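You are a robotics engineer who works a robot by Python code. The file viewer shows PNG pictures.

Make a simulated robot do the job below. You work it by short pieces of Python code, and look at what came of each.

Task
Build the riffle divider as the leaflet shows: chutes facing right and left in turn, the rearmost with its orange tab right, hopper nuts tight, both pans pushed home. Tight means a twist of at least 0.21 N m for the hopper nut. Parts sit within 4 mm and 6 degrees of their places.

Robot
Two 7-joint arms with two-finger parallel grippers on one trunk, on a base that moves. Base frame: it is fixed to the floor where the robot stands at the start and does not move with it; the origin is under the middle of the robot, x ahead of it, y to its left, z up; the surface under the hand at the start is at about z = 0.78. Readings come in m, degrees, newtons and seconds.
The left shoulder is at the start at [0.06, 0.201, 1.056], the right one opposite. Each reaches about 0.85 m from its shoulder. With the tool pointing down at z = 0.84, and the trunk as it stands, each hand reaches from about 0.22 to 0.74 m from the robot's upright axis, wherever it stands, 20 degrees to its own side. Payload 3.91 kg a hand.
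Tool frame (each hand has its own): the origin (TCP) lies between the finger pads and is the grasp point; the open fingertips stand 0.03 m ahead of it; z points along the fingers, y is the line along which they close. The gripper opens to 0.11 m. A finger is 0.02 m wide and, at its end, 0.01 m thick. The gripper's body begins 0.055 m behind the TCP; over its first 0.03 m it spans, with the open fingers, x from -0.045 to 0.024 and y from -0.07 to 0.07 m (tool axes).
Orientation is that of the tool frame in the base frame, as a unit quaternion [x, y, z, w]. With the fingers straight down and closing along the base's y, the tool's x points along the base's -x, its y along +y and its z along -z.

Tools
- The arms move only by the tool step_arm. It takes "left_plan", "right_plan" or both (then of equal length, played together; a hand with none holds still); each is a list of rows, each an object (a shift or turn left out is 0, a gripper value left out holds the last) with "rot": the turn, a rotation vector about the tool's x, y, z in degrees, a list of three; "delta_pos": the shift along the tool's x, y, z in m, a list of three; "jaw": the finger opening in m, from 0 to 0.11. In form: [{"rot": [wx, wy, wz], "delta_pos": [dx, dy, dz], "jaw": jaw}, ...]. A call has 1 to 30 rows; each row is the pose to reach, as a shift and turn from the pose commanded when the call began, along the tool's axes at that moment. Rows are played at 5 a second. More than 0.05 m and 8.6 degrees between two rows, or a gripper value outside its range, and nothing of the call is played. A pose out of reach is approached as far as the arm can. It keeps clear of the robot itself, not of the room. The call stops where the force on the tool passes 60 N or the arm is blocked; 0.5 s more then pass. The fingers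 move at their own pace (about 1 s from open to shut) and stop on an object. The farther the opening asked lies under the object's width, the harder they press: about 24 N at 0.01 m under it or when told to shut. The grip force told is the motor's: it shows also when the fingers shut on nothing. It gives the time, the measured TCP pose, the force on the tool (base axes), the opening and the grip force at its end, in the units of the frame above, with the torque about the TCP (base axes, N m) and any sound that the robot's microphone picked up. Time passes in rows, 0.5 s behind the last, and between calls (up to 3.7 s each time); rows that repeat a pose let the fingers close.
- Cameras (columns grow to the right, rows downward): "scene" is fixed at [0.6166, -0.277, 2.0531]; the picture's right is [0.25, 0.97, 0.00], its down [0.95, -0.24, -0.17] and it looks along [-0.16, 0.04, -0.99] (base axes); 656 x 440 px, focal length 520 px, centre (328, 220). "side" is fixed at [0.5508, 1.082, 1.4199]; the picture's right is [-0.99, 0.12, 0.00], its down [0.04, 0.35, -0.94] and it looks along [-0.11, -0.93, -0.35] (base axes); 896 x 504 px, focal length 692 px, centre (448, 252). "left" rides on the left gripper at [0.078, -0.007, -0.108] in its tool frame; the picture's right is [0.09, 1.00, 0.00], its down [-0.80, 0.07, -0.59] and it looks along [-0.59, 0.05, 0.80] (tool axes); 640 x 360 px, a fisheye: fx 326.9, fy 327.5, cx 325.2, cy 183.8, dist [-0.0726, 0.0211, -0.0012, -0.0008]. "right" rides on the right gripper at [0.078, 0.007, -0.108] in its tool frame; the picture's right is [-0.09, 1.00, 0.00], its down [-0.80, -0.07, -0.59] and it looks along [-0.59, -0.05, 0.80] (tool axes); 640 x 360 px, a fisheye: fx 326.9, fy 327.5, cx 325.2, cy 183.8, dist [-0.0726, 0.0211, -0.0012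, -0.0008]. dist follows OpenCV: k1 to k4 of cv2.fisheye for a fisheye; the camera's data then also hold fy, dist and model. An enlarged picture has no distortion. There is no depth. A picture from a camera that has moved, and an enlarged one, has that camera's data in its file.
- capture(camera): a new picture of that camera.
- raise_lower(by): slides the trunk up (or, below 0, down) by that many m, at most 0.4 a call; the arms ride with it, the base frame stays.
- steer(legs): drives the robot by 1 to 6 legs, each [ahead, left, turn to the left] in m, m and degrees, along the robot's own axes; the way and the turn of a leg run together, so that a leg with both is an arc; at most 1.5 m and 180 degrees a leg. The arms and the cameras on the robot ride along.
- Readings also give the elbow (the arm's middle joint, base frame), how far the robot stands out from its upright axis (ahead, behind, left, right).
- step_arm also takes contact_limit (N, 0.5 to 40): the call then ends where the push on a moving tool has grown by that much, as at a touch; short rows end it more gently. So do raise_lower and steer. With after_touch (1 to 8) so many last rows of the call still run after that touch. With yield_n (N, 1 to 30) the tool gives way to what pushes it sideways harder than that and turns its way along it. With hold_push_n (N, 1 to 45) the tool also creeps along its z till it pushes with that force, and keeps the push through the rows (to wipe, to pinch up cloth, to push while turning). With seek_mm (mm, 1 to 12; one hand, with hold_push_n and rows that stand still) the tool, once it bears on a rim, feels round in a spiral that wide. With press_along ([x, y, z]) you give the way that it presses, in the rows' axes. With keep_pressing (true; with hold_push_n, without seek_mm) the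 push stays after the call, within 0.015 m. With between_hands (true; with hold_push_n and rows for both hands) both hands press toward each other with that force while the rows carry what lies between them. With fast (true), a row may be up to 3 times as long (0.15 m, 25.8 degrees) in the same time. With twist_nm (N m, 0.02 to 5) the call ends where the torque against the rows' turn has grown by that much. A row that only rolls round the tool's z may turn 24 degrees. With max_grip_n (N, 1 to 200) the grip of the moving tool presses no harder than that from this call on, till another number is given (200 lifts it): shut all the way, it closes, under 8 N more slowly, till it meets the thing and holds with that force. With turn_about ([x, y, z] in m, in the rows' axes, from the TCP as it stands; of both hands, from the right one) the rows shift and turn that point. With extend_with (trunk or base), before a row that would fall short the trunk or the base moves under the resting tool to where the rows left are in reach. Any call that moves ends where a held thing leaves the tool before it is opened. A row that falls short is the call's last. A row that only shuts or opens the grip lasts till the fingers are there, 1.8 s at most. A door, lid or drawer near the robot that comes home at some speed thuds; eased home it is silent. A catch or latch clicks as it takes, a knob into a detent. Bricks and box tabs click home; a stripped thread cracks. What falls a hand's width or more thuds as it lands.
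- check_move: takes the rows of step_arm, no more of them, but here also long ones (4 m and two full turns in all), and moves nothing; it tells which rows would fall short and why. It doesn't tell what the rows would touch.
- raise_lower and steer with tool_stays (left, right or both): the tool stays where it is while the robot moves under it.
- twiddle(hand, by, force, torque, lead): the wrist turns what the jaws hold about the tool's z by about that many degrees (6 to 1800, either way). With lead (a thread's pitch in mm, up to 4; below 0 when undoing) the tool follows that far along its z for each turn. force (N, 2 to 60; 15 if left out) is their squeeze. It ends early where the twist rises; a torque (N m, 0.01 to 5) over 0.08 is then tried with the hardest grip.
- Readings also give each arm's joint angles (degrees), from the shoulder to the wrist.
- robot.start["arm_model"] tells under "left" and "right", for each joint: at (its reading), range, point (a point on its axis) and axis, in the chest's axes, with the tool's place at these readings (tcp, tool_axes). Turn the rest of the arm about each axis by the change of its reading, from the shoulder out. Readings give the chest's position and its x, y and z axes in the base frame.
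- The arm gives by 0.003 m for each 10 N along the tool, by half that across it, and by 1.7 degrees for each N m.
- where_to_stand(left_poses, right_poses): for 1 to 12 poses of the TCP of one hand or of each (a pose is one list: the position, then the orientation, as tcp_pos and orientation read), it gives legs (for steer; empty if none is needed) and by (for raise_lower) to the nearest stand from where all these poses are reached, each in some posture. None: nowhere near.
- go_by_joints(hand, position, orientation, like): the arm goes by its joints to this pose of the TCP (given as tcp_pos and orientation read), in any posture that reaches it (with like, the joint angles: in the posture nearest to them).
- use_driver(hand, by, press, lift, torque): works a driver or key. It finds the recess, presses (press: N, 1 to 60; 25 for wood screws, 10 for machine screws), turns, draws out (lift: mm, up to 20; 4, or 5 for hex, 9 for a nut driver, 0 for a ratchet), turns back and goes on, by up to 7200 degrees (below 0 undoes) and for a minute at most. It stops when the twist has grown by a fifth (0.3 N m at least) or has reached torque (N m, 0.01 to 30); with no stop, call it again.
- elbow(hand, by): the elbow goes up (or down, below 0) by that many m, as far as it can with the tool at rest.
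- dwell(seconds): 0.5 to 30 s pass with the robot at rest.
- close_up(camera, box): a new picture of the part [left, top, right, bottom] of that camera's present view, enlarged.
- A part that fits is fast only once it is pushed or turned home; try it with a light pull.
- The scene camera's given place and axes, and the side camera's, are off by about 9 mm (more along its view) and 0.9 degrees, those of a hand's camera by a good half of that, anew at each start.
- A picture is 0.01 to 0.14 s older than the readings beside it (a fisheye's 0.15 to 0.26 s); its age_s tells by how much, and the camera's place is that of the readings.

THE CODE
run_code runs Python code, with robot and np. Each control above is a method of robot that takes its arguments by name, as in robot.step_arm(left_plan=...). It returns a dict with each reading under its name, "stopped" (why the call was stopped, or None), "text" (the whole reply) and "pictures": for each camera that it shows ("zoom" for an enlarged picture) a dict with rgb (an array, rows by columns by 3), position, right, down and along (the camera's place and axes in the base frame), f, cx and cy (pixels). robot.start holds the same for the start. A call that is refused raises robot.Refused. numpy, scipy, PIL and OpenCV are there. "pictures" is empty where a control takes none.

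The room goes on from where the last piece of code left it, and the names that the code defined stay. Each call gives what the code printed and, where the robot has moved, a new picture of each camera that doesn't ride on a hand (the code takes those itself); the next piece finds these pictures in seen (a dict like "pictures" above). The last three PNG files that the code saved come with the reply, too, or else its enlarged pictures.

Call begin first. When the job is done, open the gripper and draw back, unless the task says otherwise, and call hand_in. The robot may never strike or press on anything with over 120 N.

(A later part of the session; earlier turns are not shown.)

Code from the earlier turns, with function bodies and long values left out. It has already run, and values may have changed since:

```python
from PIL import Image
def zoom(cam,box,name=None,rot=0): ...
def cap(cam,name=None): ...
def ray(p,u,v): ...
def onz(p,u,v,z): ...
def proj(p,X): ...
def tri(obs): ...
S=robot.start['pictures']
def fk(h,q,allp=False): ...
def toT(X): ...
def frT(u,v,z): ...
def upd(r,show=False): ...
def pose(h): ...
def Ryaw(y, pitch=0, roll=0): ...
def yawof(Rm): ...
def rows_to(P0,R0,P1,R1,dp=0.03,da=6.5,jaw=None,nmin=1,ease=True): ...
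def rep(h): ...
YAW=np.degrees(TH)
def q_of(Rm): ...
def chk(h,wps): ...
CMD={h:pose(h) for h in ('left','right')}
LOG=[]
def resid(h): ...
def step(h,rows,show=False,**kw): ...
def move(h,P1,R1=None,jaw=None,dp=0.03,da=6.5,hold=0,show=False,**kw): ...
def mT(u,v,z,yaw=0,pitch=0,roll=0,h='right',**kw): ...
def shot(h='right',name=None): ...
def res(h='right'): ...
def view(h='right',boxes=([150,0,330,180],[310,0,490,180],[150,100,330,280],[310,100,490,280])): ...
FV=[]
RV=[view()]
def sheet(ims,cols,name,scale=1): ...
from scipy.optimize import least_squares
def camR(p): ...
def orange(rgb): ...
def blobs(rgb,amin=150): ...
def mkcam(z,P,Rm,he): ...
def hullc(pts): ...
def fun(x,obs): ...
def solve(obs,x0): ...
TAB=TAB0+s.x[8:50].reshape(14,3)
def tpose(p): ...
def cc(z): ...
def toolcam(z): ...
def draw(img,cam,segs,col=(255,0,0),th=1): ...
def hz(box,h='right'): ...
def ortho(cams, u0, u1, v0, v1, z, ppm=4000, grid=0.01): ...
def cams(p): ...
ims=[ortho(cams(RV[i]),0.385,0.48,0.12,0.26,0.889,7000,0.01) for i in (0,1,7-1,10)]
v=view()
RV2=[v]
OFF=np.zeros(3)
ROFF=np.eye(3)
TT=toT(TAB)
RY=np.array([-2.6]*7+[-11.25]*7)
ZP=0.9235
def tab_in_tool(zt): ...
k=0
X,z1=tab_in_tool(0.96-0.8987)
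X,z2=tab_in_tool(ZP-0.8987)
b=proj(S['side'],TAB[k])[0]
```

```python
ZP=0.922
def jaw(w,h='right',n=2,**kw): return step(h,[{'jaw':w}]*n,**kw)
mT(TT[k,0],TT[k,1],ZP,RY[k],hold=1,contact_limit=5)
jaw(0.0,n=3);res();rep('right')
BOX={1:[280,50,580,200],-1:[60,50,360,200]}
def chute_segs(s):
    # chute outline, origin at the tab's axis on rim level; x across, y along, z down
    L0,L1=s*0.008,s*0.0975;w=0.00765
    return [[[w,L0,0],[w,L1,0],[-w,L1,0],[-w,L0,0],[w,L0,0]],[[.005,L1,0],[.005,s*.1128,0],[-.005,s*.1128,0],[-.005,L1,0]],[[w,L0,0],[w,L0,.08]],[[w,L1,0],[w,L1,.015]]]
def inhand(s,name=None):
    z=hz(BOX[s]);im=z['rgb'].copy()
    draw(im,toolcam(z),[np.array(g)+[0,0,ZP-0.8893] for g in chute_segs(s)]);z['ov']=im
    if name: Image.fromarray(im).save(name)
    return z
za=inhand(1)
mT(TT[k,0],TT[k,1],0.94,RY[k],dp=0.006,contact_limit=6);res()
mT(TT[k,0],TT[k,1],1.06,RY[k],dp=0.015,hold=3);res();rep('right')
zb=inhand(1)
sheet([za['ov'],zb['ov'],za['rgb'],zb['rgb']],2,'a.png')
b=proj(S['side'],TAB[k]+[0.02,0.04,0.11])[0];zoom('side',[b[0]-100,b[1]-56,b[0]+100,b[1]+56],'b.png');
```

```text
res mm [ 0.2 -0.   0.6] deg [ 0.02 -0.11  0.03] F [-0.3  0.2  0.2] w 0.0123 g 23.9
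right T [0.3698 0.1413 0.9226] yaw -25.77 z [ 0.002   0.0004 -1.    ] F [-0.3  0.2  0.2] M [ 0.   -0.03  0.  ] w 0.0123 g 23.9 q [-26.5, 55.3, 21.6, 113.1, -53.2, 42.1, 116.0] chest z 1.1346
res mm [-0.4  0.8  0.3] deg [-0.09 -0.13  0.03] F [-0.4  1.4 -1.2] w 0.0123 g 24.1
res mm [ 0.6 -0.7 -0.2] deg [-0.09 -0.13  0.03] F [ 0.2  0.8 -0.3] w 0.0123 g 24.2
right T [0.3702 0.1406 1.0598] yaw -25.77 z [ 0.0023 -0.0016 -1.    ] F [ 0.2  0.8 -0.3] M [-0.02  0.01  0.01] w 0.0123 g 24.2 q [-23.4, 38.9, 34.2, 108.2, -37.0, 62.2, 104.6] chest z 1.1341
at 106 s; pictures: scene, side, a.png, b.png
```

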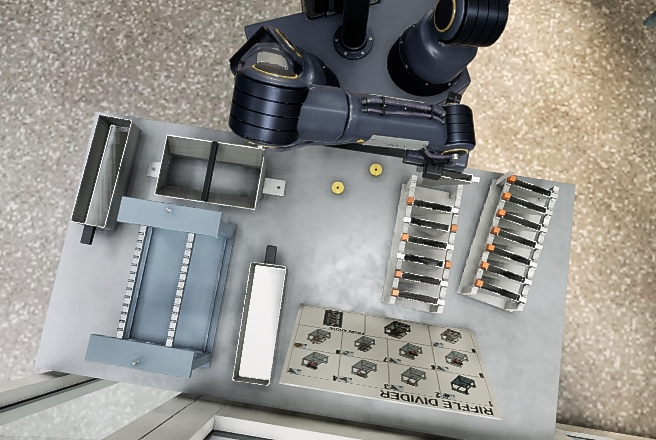

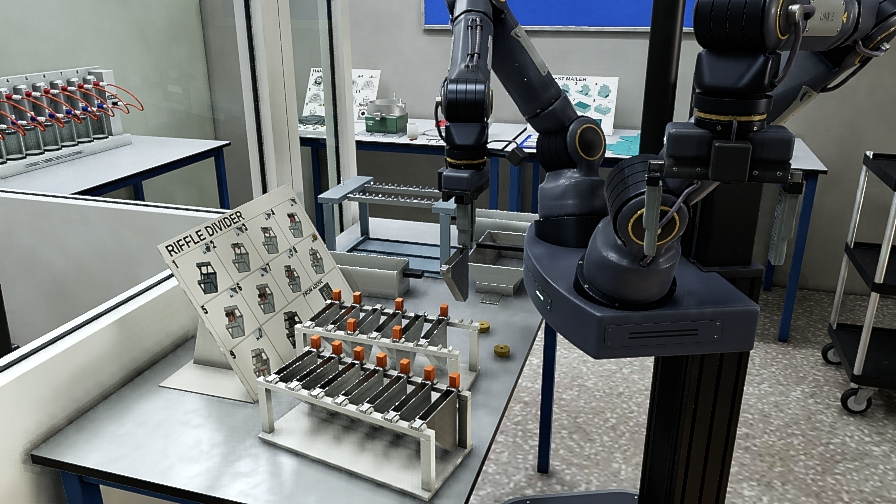

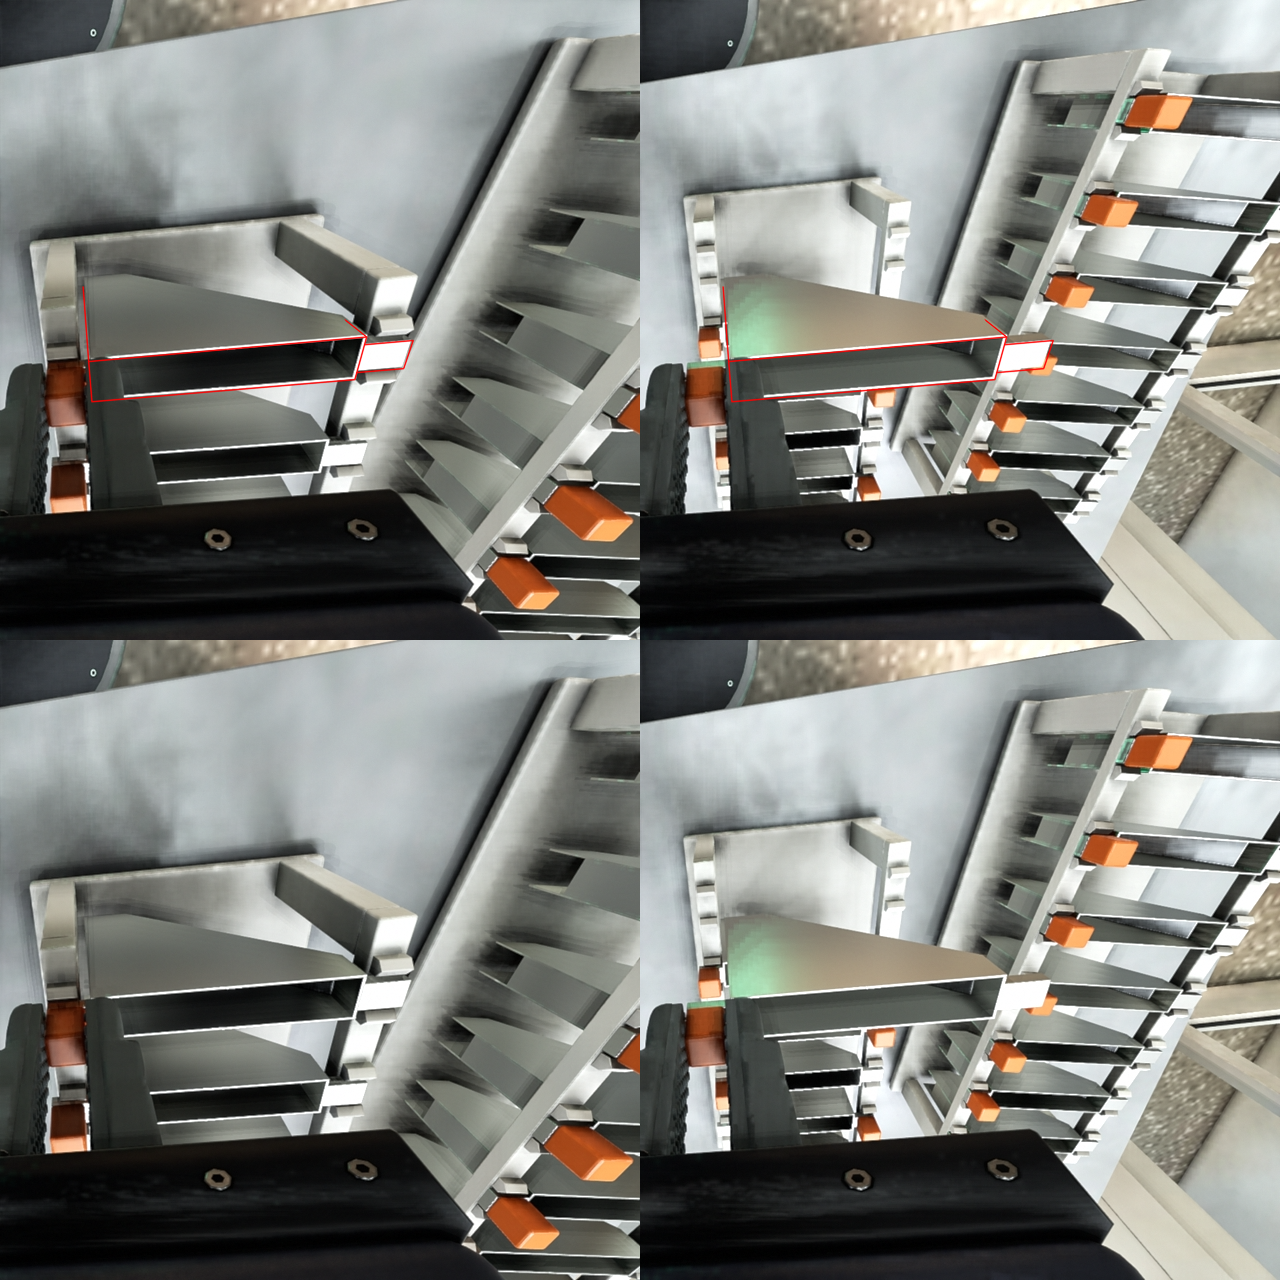

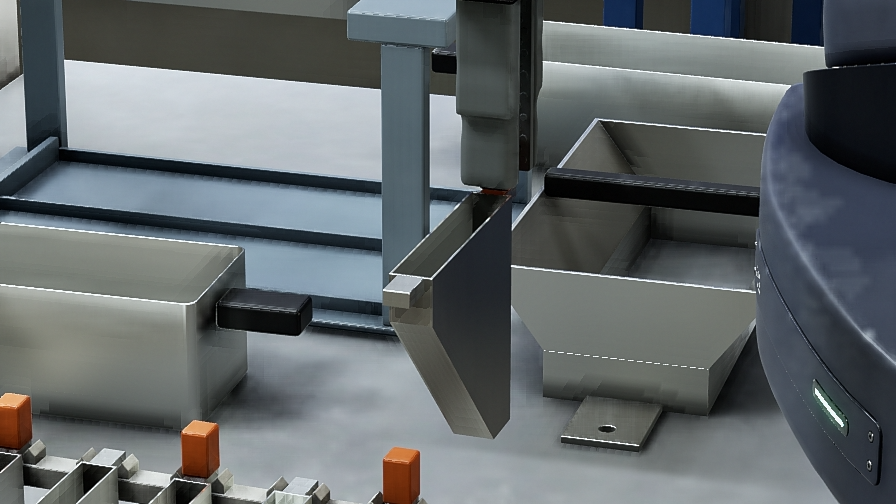

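```python
FR=dict(u=0.6834,v=-0.3790,yaw=-0.55)
def fpos(a,b,z):
    t=np.radians(FR['yaw']);return frT(FR['u']+a*np.cos(t)-b*np.sin(t),FR['v']+a*np.sin(t)+b*np.cos(t),z)
def toF(X):
    T=toT(X);t=np.radians(FR['yaw']);du=T[...,0]-FR['u'];dv=T[...,1]-FR['v']
    return np.stack([du*np.cos(t)+dv*np.sin(t),-du*np.sin(t)+dv*np.cos(t),T[...,2]],-1)
def mF(a,b,z,yaw=0,pitch=0,roll=0,h='right',**kw): return move(h,fpos(a,b,z),Ryaw(YAW+FR['yaw']+yaw,pitch,roll),**kw)
def slot(j): return 0.1105-0.017*j
ZRAIL=0.9545;ZRIDGE=0.9615
def frame_segs():
    g=[]
    for sb in(-1,1):
        for b in (0.0465,0.0585): g.append([fpos(-.121,sb*b,ZRAIL),fpos(.121,sb*b,ZRAIL)])
        for i in range(-6,7): g.append([fpos(.017*i,sb*.0475,ZRIDGE),fpos(.017*i,sb*.0575,ZRIDGE)])
    return g
def hover_pic(s,name='a.png'):
    bs=([270,85,360,175],[470,70,560,160]) if s==1 else ([270,85,360,175],[85,100,175,190])
    ims=[];ov=[];zs=[]
    for b in bs:
        z=hz(b);zs.append(z);im=z['rgb'].copy()
        draw(im,toolcam(z),[np.array(g)+[0,0,ZP-0.8893] for g in chute_segs(s)])
        draw(im,cc(z),frame_segs(),(0,200,0));ov.append(im);ims.append(z['rgb'])
    if name: sheet(ov+ims,2,name)
    return zs,ov
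j=0;s=1
mT(0.52,-0.12,1.125,0,dp=0.035);res()
mF(0.04,-s*0.0528+s*0.003,1.125,dp=0.035);res()
mF(0.04,-s*0.0528+s*0.003,1.035,dp=0.015,contact_limit=6);res()
mF(slot(j)-0.003,-s*0.0528+s*0.002,1.035,dp=0.015);res()
mF(slot(j)-0.001,-s*0.0528,1.006,dp=0.008,hold=3,contact_limit=4);res();rep('right')
hover_pic(s)
b=proj(S['side'],fpos(slot(j),0,0.96))[0];zoom('side',[b[0]-75,b[1]-42,b[0]+75,b[1]+42],'b.png');
```

```text
res mm [-0.8  0.2 -0.4] deg [-0.14  0.09  0.02] F [ 0.4  0.7 -1. ] w 0.0123 g 23.9
res mm [-1.5 -1.5  0.2] deg [ 0.07 -0.34  0.21] F [ 1.   0.7 -1.5] w 0.0123 g 23.8
res mm [-1.   0.1  0.6] deg [ 0.18 -0.31  0.21] F [ 0.   0.2 -0.7] w 0.0123 g 24.1
res mm [-0.3 -0.2 -0.3] deg [ 0.18 -0.31  0.21] F [-0.7 -0.4 -0.8] w 0.0123 g 23.9
res mm [ 0.1  0.2 -0.5] deg [ 0.18 -0.31  0.21] F [-0.6 -0.2 -1.1] w 0.0123 g 23.6
right T [ 0.7925 -0.4327  1.0055] yaw -23.54 z [ 0.0055  0.0031 -1.    ] F [-0.6 -0.2 -1.1] M [ 0.01 -0.02  0.01] w 0.0123 g 23.6 q [45.7, 46.9, 6.8, 45.4, -20.3, 74.8, -15.0] chest z 1.1353
at 121 s; pictures: scene, side, a.png, b.png
```

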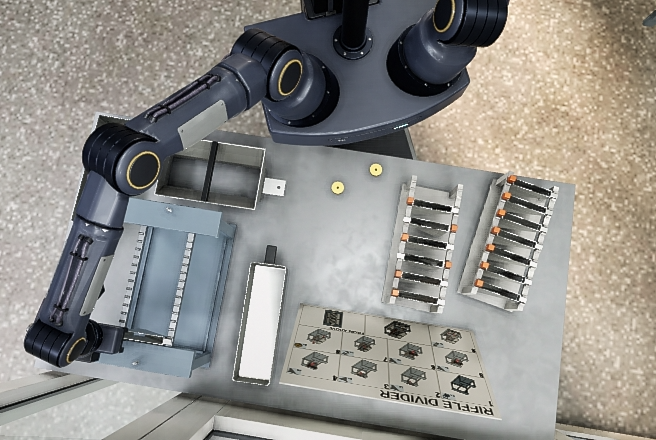

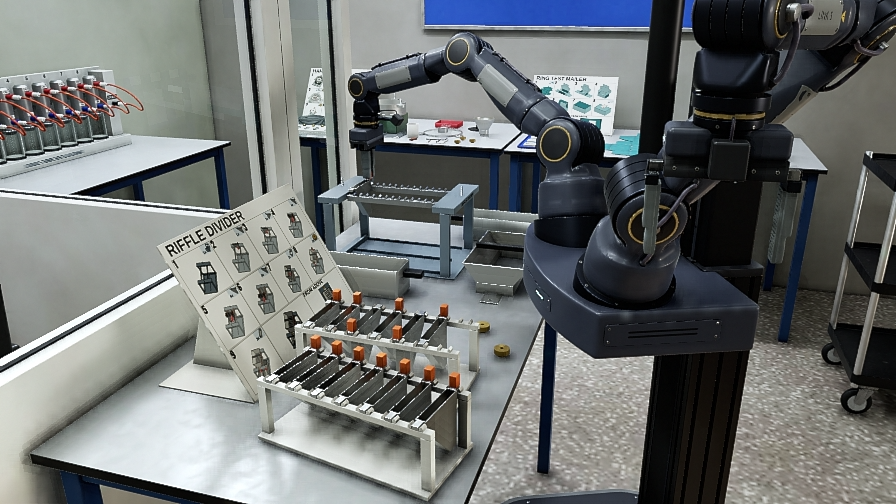

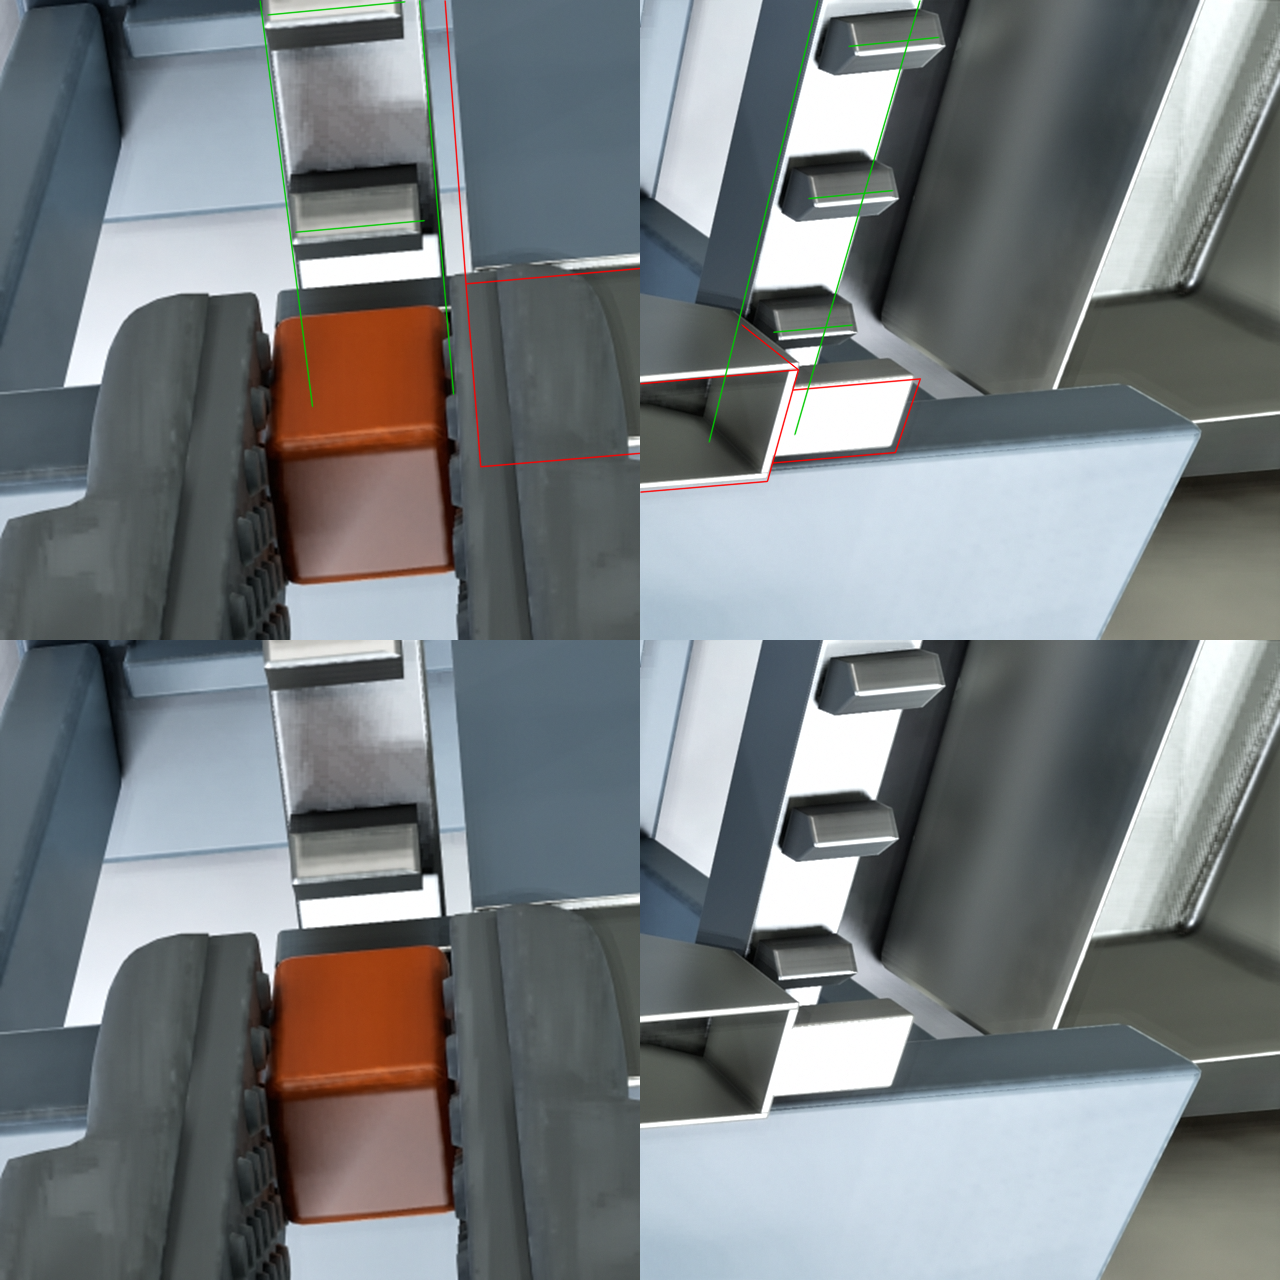

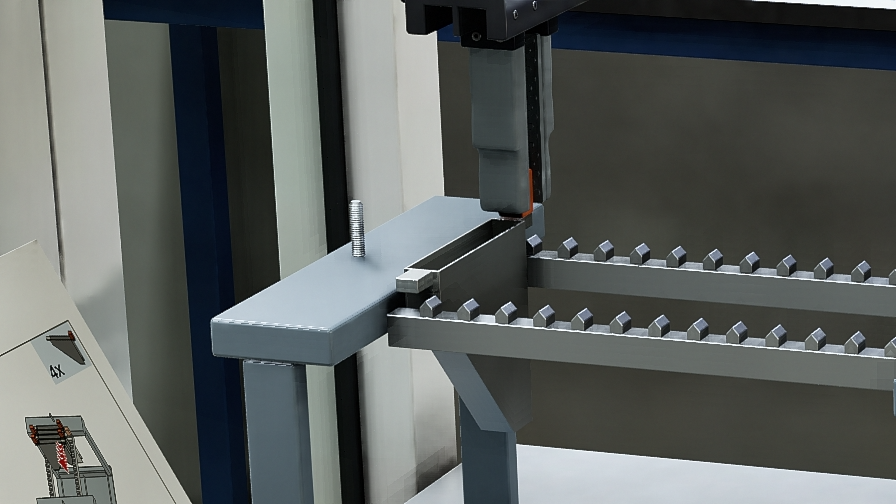

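```python
from scipy.ndimage import map_coordinates,gaussian_filter1d
def samp(cam,X):
    pr=proj(cam,X.reshape(-1,3));g=cam['rgb'].astype(float).mean(2);H,W=g.shape
    ok=((pr[:,0]>=0)&(pr[:,0]<W)&(pr[:,1]>=0)&(pr[:,1]<H)).all()
    return map_coordinates(g,[pr[:,1],pr[:,0]],order=1,mode='nearest').reshape(X.shape[:-1]),ok
def ridge_resp(prof,w=6):
    p=gaussian_filter1d(prof,1.5);return p-np.maximum(np.roll(p,w),np.roll(p,-w))*0.75-np.minimum(np.roll(p,w),np.roll(p,-w))*0.25
def meas_chute(z,s):
    c=toolcam(z);dx=np.arange(-45,46)*1e-4;zt=ZP-0.8893;out=[]
    ys=np.arange(0.028,0.092,0.008)
    for y in ys:
        rr=0
        for x0 in (0.00725,-0.00725):
            X=np.zeros((len(dx),9,3));X[...,0]=x0+dx[:,None];X[...,1]=s*(y+np.linspace(-.003,.003,9))[None];X[...,2]=zt
            pf,ok=samp(c,X);rr=rr+ridge_resp(pf.mean(1),9)
        i=10+np.argmax(rr[10:-10]);out.append(dx[i])
    out=np.array(out);f=least_squares(lambda p:(p[0]+p[1]*ys-out)*1e4,[0,0],loss='soft_l1').x
    return f[0],f[0]+f[1]*0.1056,np.abs(f[0]+f[1]*ys-out).max()
def meas_teeth(zs,j):
    da=np.arange(-32,33)*1e-4;res_={}
    for sb in(-1,1):
        v=[]
        for i in range(6-j,max(6-j-3,-7),-1):
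            for z in zs:
                A,B=np.meshgrid(.017*i+da,sb*np.linspace(.050,.055,7),indexing='ij')
                X=np.array([fpos(a,b,ZRIDGE) for a,b in zip(A.ravel(),B.ravel())]).reshape(*A.shape,3)
                pf,ok=samp(cc(z),X)
                if ok:
                    rr=ridge_resp(pf.mean(1),5);m=7+np.argmax(rr[7:-7]);v.append((round(da[m]*1e3,1),round(rr[m])))
        res_[sb]=v
    return res_
def look(s,j,name='a.png'):
    zs=[hz([270,50,390,170]),hz([450,30,580,160] if s==1 else [70,50,200,180])]
    zc=hz(BOX[s]);m=meas_chute(zc,s);t=meas_teeth(zs,j)
    print('chute x mm (tab end, far end, misfit)',(np.array(m)*1e3).round(2),'teeth',t)
    ov=[]
    for z in zs:
        im=z['rgb'].copy();draw(im,toolcam(z),[np.array(g)+[0,0,ZP-0.8893] for g in chute_segs(s)]);draw(im,cc(z),frame_segs(),(0,200,0));ov.append(im)
    if name: sheet(ov,2,name)
    return m,t,ov
print(meas_chute(za,1),meas_chute(zb,1))
m,t,_=look(s,j)
```

```text
(np.float64(0.0010012806882626643), np.float64(0.0005274371046816405), np.float64(3.9743102950951545e-05)) (np.float64(0.0010012806882626643), np.float64(0.0005274371046816405), np.float64(3.9743102950951545e-05))
chute x mm (tab end, far end, misfit) [1.06 0.83 0.05] teeth {-1: [(np.float64(0.0), 20), (np.float64(0.8), 34)], 1: [(np.float64(0.9), 103), (np.float64(0.9), 96), (np.float64(0.9), 99)]}
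at 121 s; pictures: a.png
```

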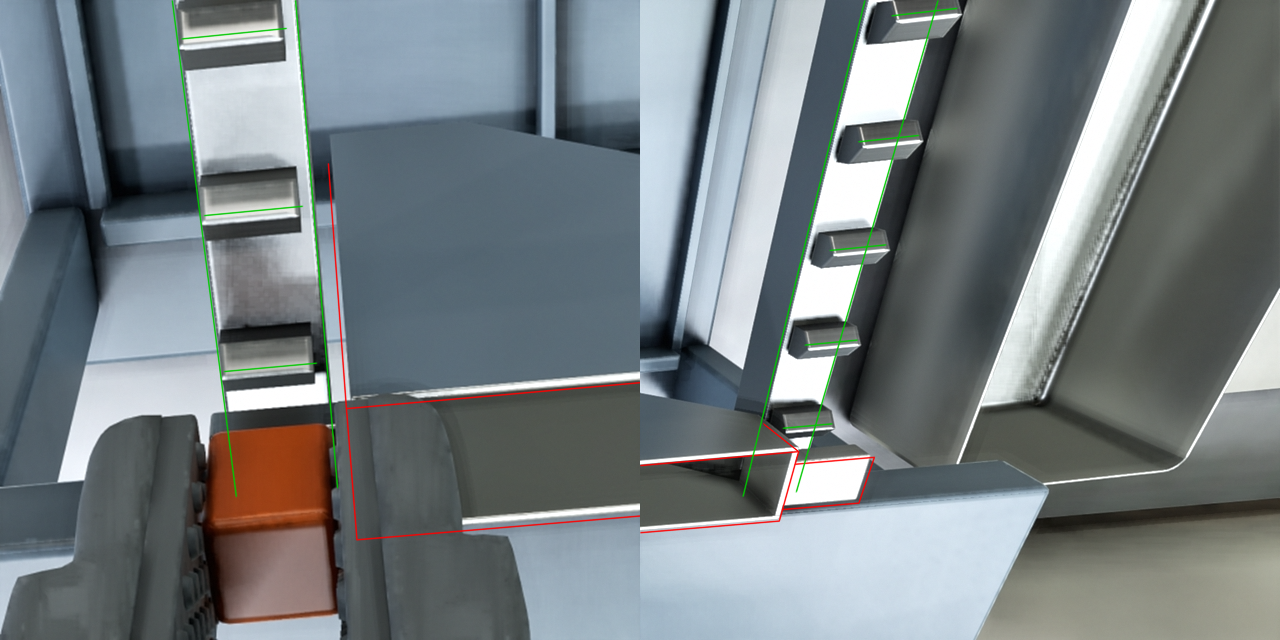

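```python
mF(slot(j)+0.0016,-s*0.0528,1.006,hold=1)
mF(slot(j)+0.0016,-s*0.0528,0.997,dp=0.002,hold=2,contact_limit=3);res()
for zz in (0.995,0.994,0.993,0.992,0.991):
    r=mF(slot(j)+0.0016,-s*0.0528,zz,hold=5);print(zz,end=' ');res()
    if r['right_wrist_force'][2]>1.2: break
look(s,j)
b=proj(S['side'],fpos(slot(j),0,0.96))[0];zoom('side',[b[0]-75,b[1]-42,b[0]+75,b[1]+42],'b.png');
```

```text
res mm [-2.1 -1.2  0.3] deg [ 0.18 -0.31  0.21] F [-0.1 -0.3 -1.1] w 0.0123 g 23.8
0.995 res mm [ 0.  -0.   0.5] deg [ 0.07 -0.34  0.21] F [ 0.7 -0.9  0.2] w 0.0123 g 24.1
0.994 res mm [ 0.5 -0.1  1.5] deg [ 0.18 -0.31  0.21] F [-0.2 -0.3  2. ] w 0.0123 g 24.1
chute x mm (tab end, far end, misfit) [1.07 0.77 0.05] teeth {-1: [(np.float64(-0.7), 22), (np.float64(0.3), 39)], 1: [(np.float64(0.1), 89), (np.float64(0.3), 94), (np.float64(0.5), 102)]}
at 126 s; pictures: scene, side, a.png, b.png
```

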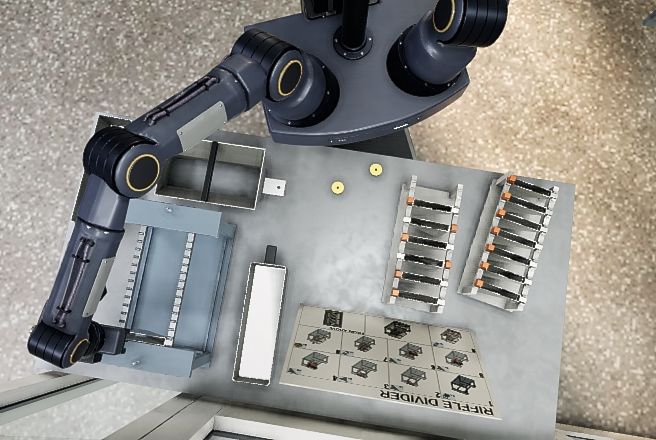

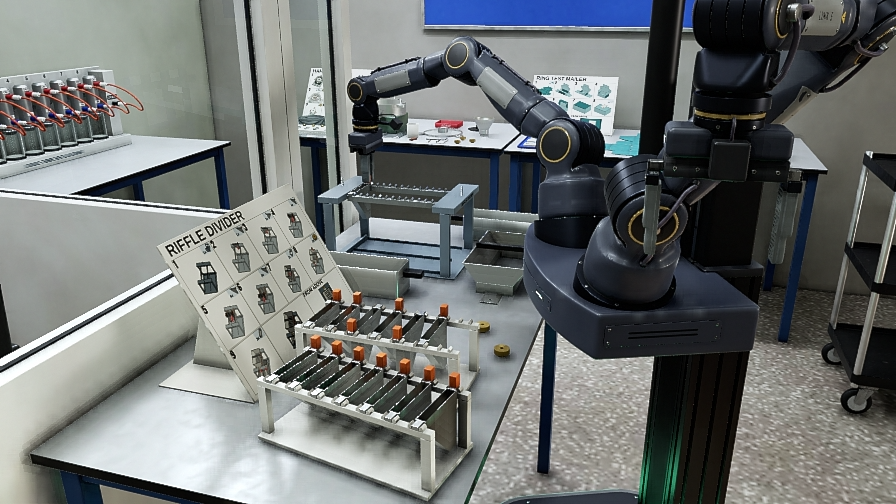

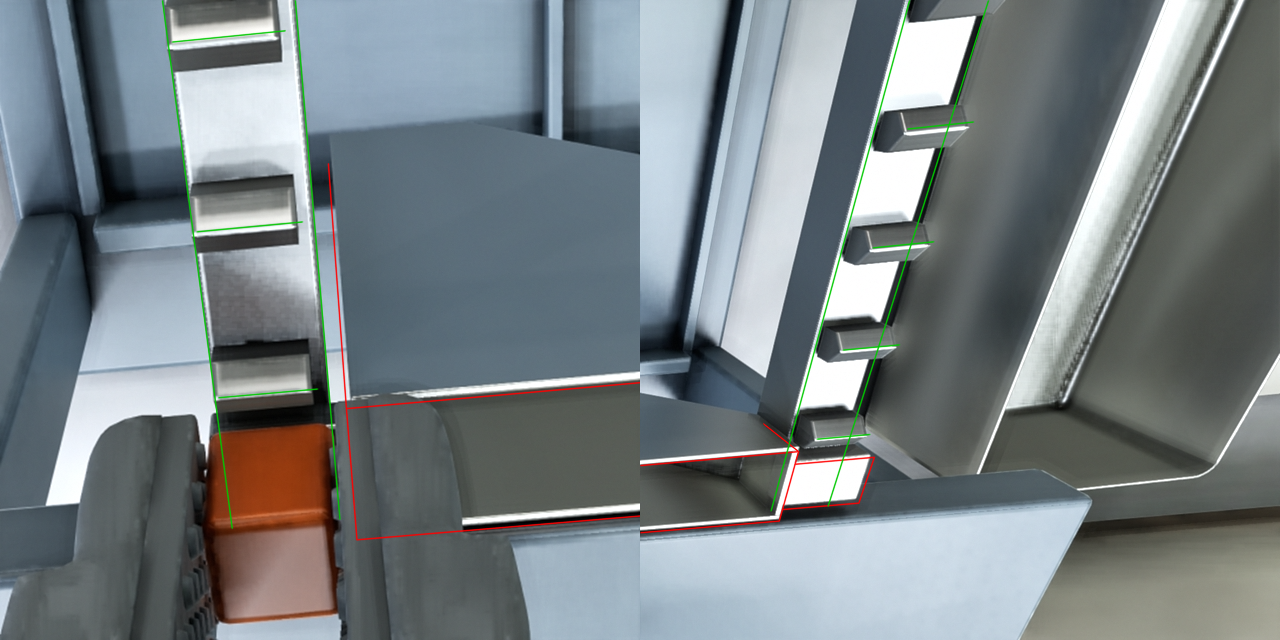

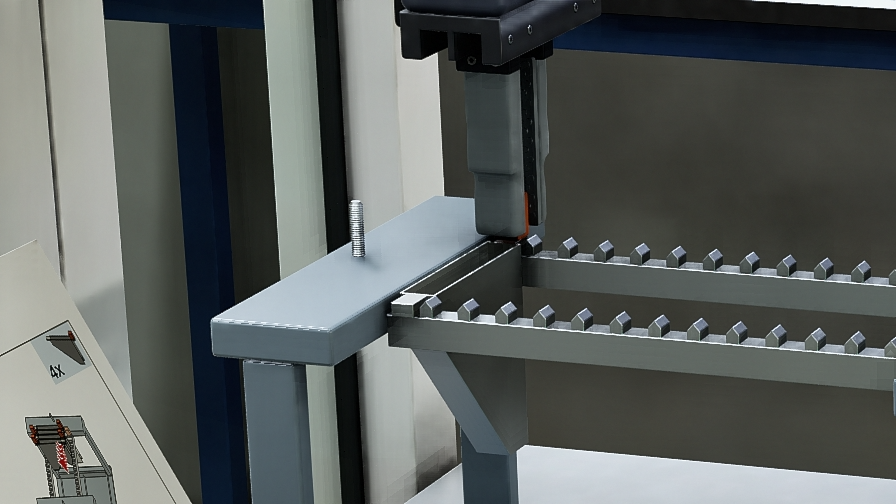

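```python
ZSEAT=0.9950
mF(slot(j)+0.0016,-s*0.0528,0.9947,hold=1)
jaw(0.030,n=3);res()
mF(slot(j)+0.0016,-s*0.0528,1.04,dp=0.012)
mF(slot(j)+0.03,0,1.04,hold=3);res()
v=view();o=ortho(cams(v),0.74,0.83,-0.46,-0.30,0.9615,7000,0.01)
Image.fromarray(o).save('a.png')
b=proj(S['side'],fpos(slot(j),0,0.96))[0];zoom('side',[b[0]-75,b[1]-42,b[0]+75,b[1]+42],'b.png');
```

```text
res mm [-1.1 -0.5 -1.1] deg [ 0.18 -0.31  0.21] F [0.1 0.7 1.3] w 0.0304 g 0.1
res mm [-0.8 -1.1 -0.6] deg [ 0.18 -0.31  0.21] F [-0.3 -0.3  0.1] w 0.0304 g 0.0
at 131 s; pictures: scene, side, a.png, b.png
```

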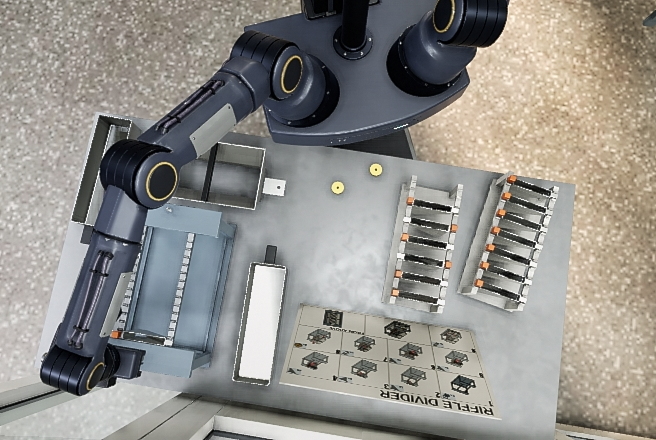

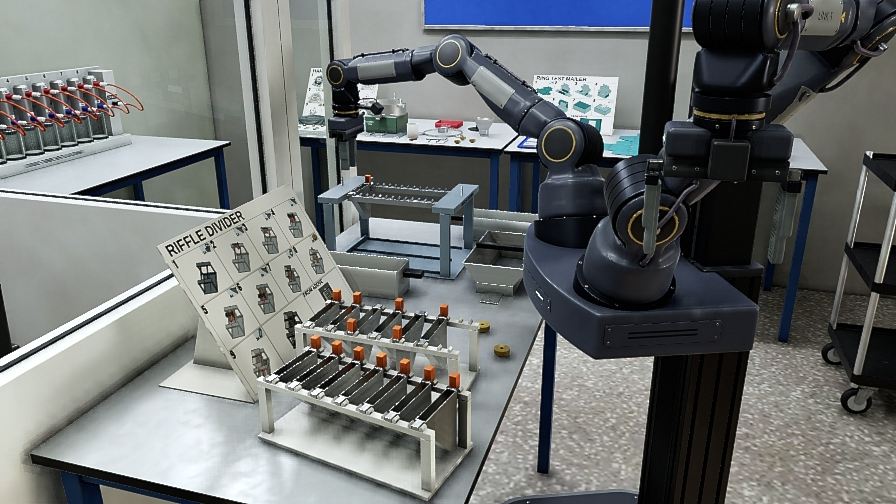

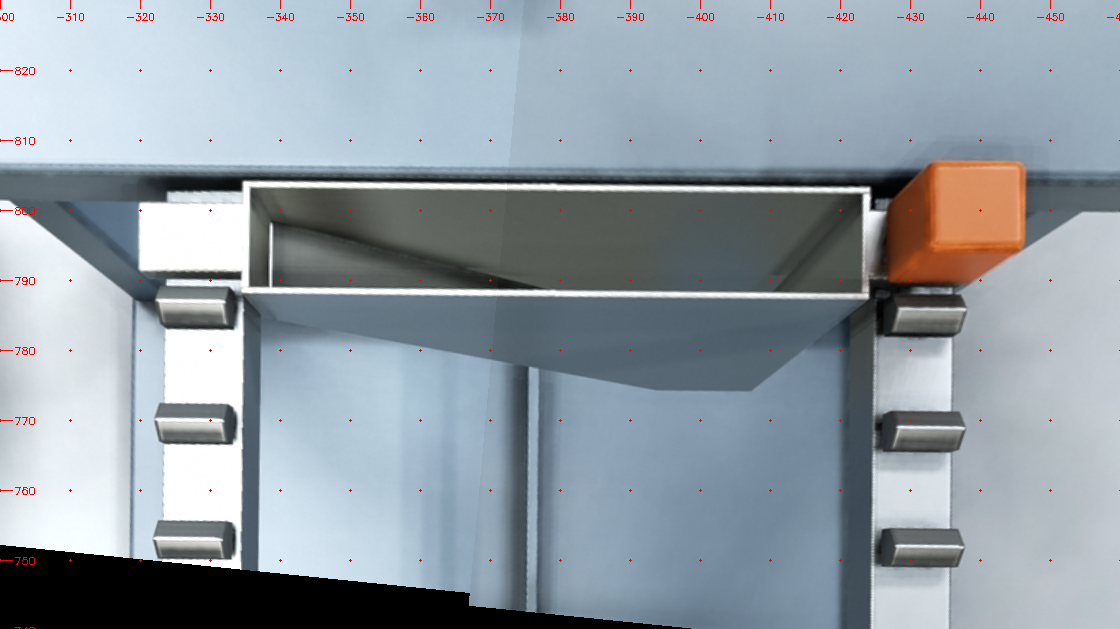

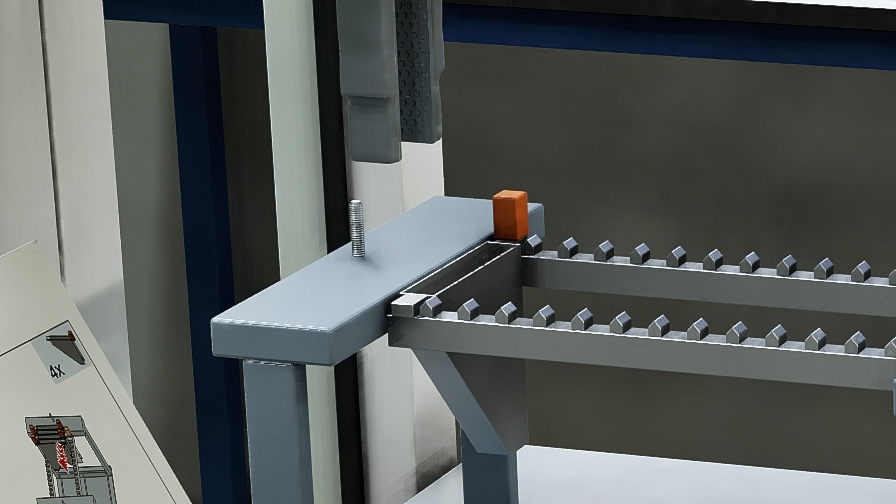

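```python
def ok(r):
    if r.get('stopped'): raise RuntimeError('stopped: '+str(r['stopped']))
    return r
SIDE=np.array([1,1,-1,1,-1,1,1]+[1]*7)
def pick(k,flip):
    y=RY[k]+(180 if flip else 0);s=SIDE[k]*(-1 if flip else 1)
    P=toT(CMD['right'][0])
    if P[2]<1.04: ok(move('right',frT(P[0],P[1],1.05)))
    ok(mT(0.53,-0.05,1.07,y*0.6,jaw=0.032,dp=0.04,da=7.5))
    ok(mT(TT[k,0],TT[k,1],1.02,y,dp=0.035,da=7.5))
    ok(mT(TT[k,0],TT[k,1],0.955,y,dp=0.02,hold=3))
    X,z1=tab_in_tool(0.955-0.8987);print('tab in tool',(X*1e3).round(2))
    if abs(X[0]-0.0008)>0.002 or abs(X[1])>0.002: raise RuntimeError('tab off')
    P=frT(TT[k,0],TT[k,1],ZP)+CMD['right'][1]@np.array([0,X[1],0])
    ok(move('right',P,dp=0.008,hold=2,contact_limit=5))
    r=ok(jaw(0.0,n=3));res()
    if not 0.010<r['right_width']<0.014: raise RuntimeError('bad grip')
    ok(move('right',P+[0,0,0.018],dp=0.006,contact_limit=6))
    ok(move('right',P+[0,0,0.15],dp=0.018))
    ok(mT(0.48,0.02,1.115,y*0.5,dp=0.03))
    ok(mT(0.54,-0.2,1.125,0,dp=0.03))
    return s
def hover(j,s,name='a.png'):
    a0=max(min(slot(j)-0.02,0.04),slot(13))
    ok(mF(a0,-s*0.0528+s*0.003,1.125,dp=0.03,hold=1))
    ok(mF(a0,-s*0.0528+s*0.003,1.035,dp=0.015,contact_limit=5))
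    ok(mF(max(slot(j)-0.002,slot(13)),-s*0.0528+s*0.002,1.033,dp=0.012))
    ok(mF(slot(j),-s*0.0528,1.007,dp=0.008,hold=3,contact_limit=4));res()
    return look(s,j,name)
def correction(m,t,s):
    tv={sb:[x for x,w in t[sb] if w>28] for sb in t};allv=tv[1]+tv[-1]
    tm=np.median(allv)*1e-3 if allv else 0.0007
    tm=float(np.clip(tm,-0.001,0.0025))
    e0,e1=tm+m[0]-0.0012,tm+m[1]-0.0012
    return e0,np.degrees(-s*(e1-e0)/0.1056)
def seat(j,s,da,dyaw=0):
    a=slot(j)+da;b=-s*0.0528
    ok(mF(a,b,1.006,dyaw,hold=1))
    ok(mF(a,b,0.997,dyaw,dp=0.002,hold=2,contact_limit=3))
    r=ok(mF(a,b,0.9952,dyaw,hold=4));print('at seat',end=' ');res()
    if r['right_wrist_force'][2]>4: raise RuntimeError('early contact')
    jaw(0.030,n=3)
    ok(mF(a,b,1.04,dyaw,dp=0.012))
def inspect(j,name='b.png'):
    ok(mF(min(slot(j)+0.06,0.14),0,1.04,hold=3))
    v=view(boxes=([150,0,330,180],[310,0,490,180]));u=FR['u']+slot(j)
    o=ortho(cams(v),u-0.03,u+0.045,-0.455,-0.305,0.9623,6000,0.01)
    if name: Image.fromarray(o).save(name)
    return o
j=1;s=pick(2,False);print(s)
m,t,_=hover(j,s);print(correction(m,t,s))
b=proj(S['side'],fpos(slot(j),0,0.96))[0];zoom('side',[b[0]-75,b[1]-42,b[0]+75,b[1]+42],'b.png');
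```

```text
tab in tool [ 0.83 -0.73 56.3 ]
res mm [ 0.2  1.2 -0.5] deg [-0.04  0.23 -0.08] F [-0.  -0.2  0.7] w 0.0124 g 23.9
-1
res mm [-1.2  0.7  0. ] deg [-0.11 -0.02 -0.02] F [ 0.7 -0.  -0.8] w 0.0124 g 24.0
chute x mm (tab end, far end, misfit) [1.13 1.83 0.03] teeth {-1: [(np.float64(0.0), 96), (np.float64(0.2), 107), (np.float64(0.4), 103)], 1: [(np.float64(2.1), 28), (np.float64(0.3), 35)]}
(np.float64(0.0001824807399213287), np.float64(0.37602325879069143))
at 163 s; pictures: scene, side, a.png, b.png
```

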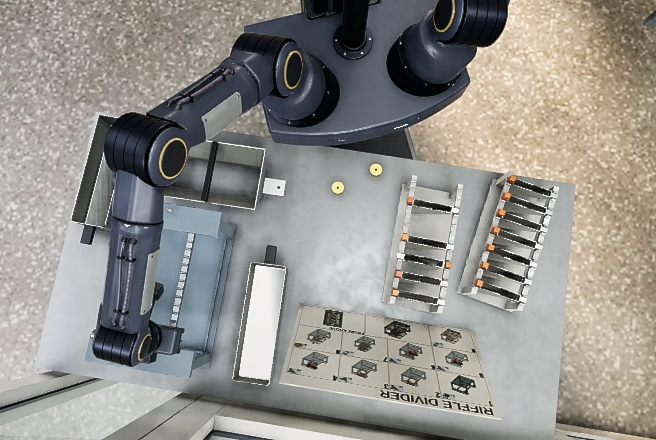

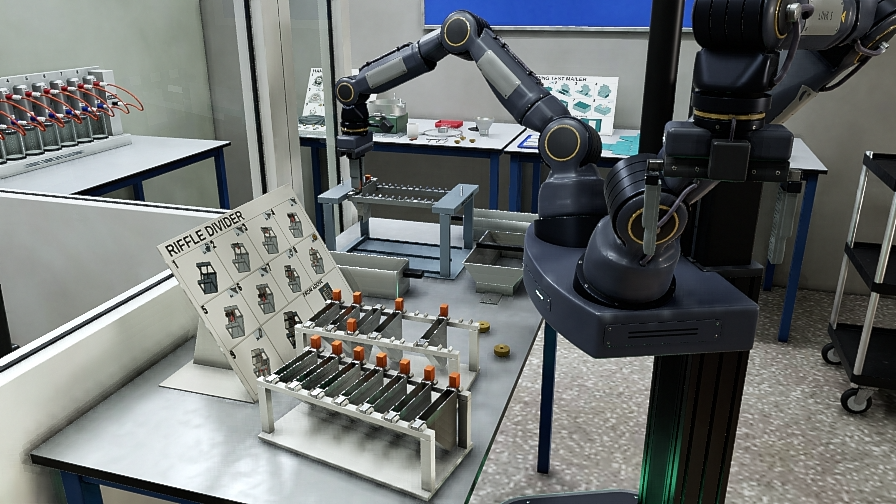

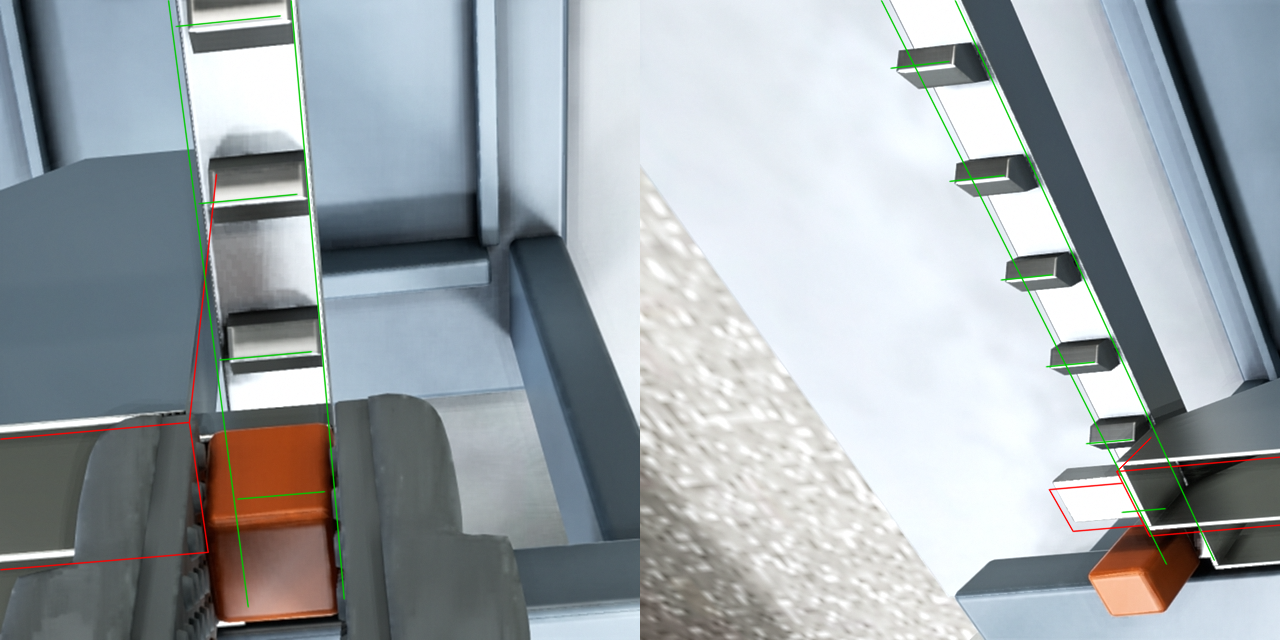

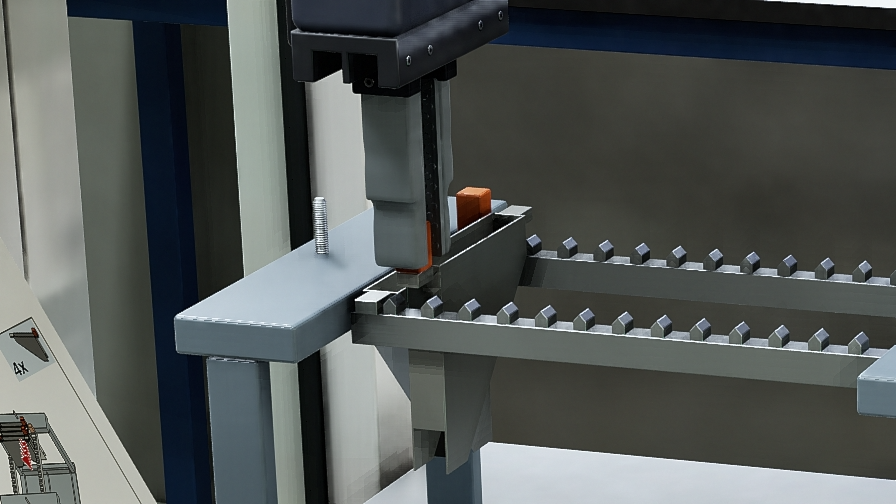

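```python
seat(j,s,*correction(m,t,s));inspect(j,'a.png')
b=proj(S['side'],fpos(slot(j),0,0.96))[0];zoom('side',[b[0]-75,b[1]-42,b[0]+75,b[1]+42],'b.png');
```

```text
at seat res mm [-1.5 -1.2  0.7] deg [-0.11 -0.02 -0.28] F [-0.2  0.3 -0.7] w 0.0124 g 24.4
at 171 s; pictures: scene, side, a.png, b.png
```

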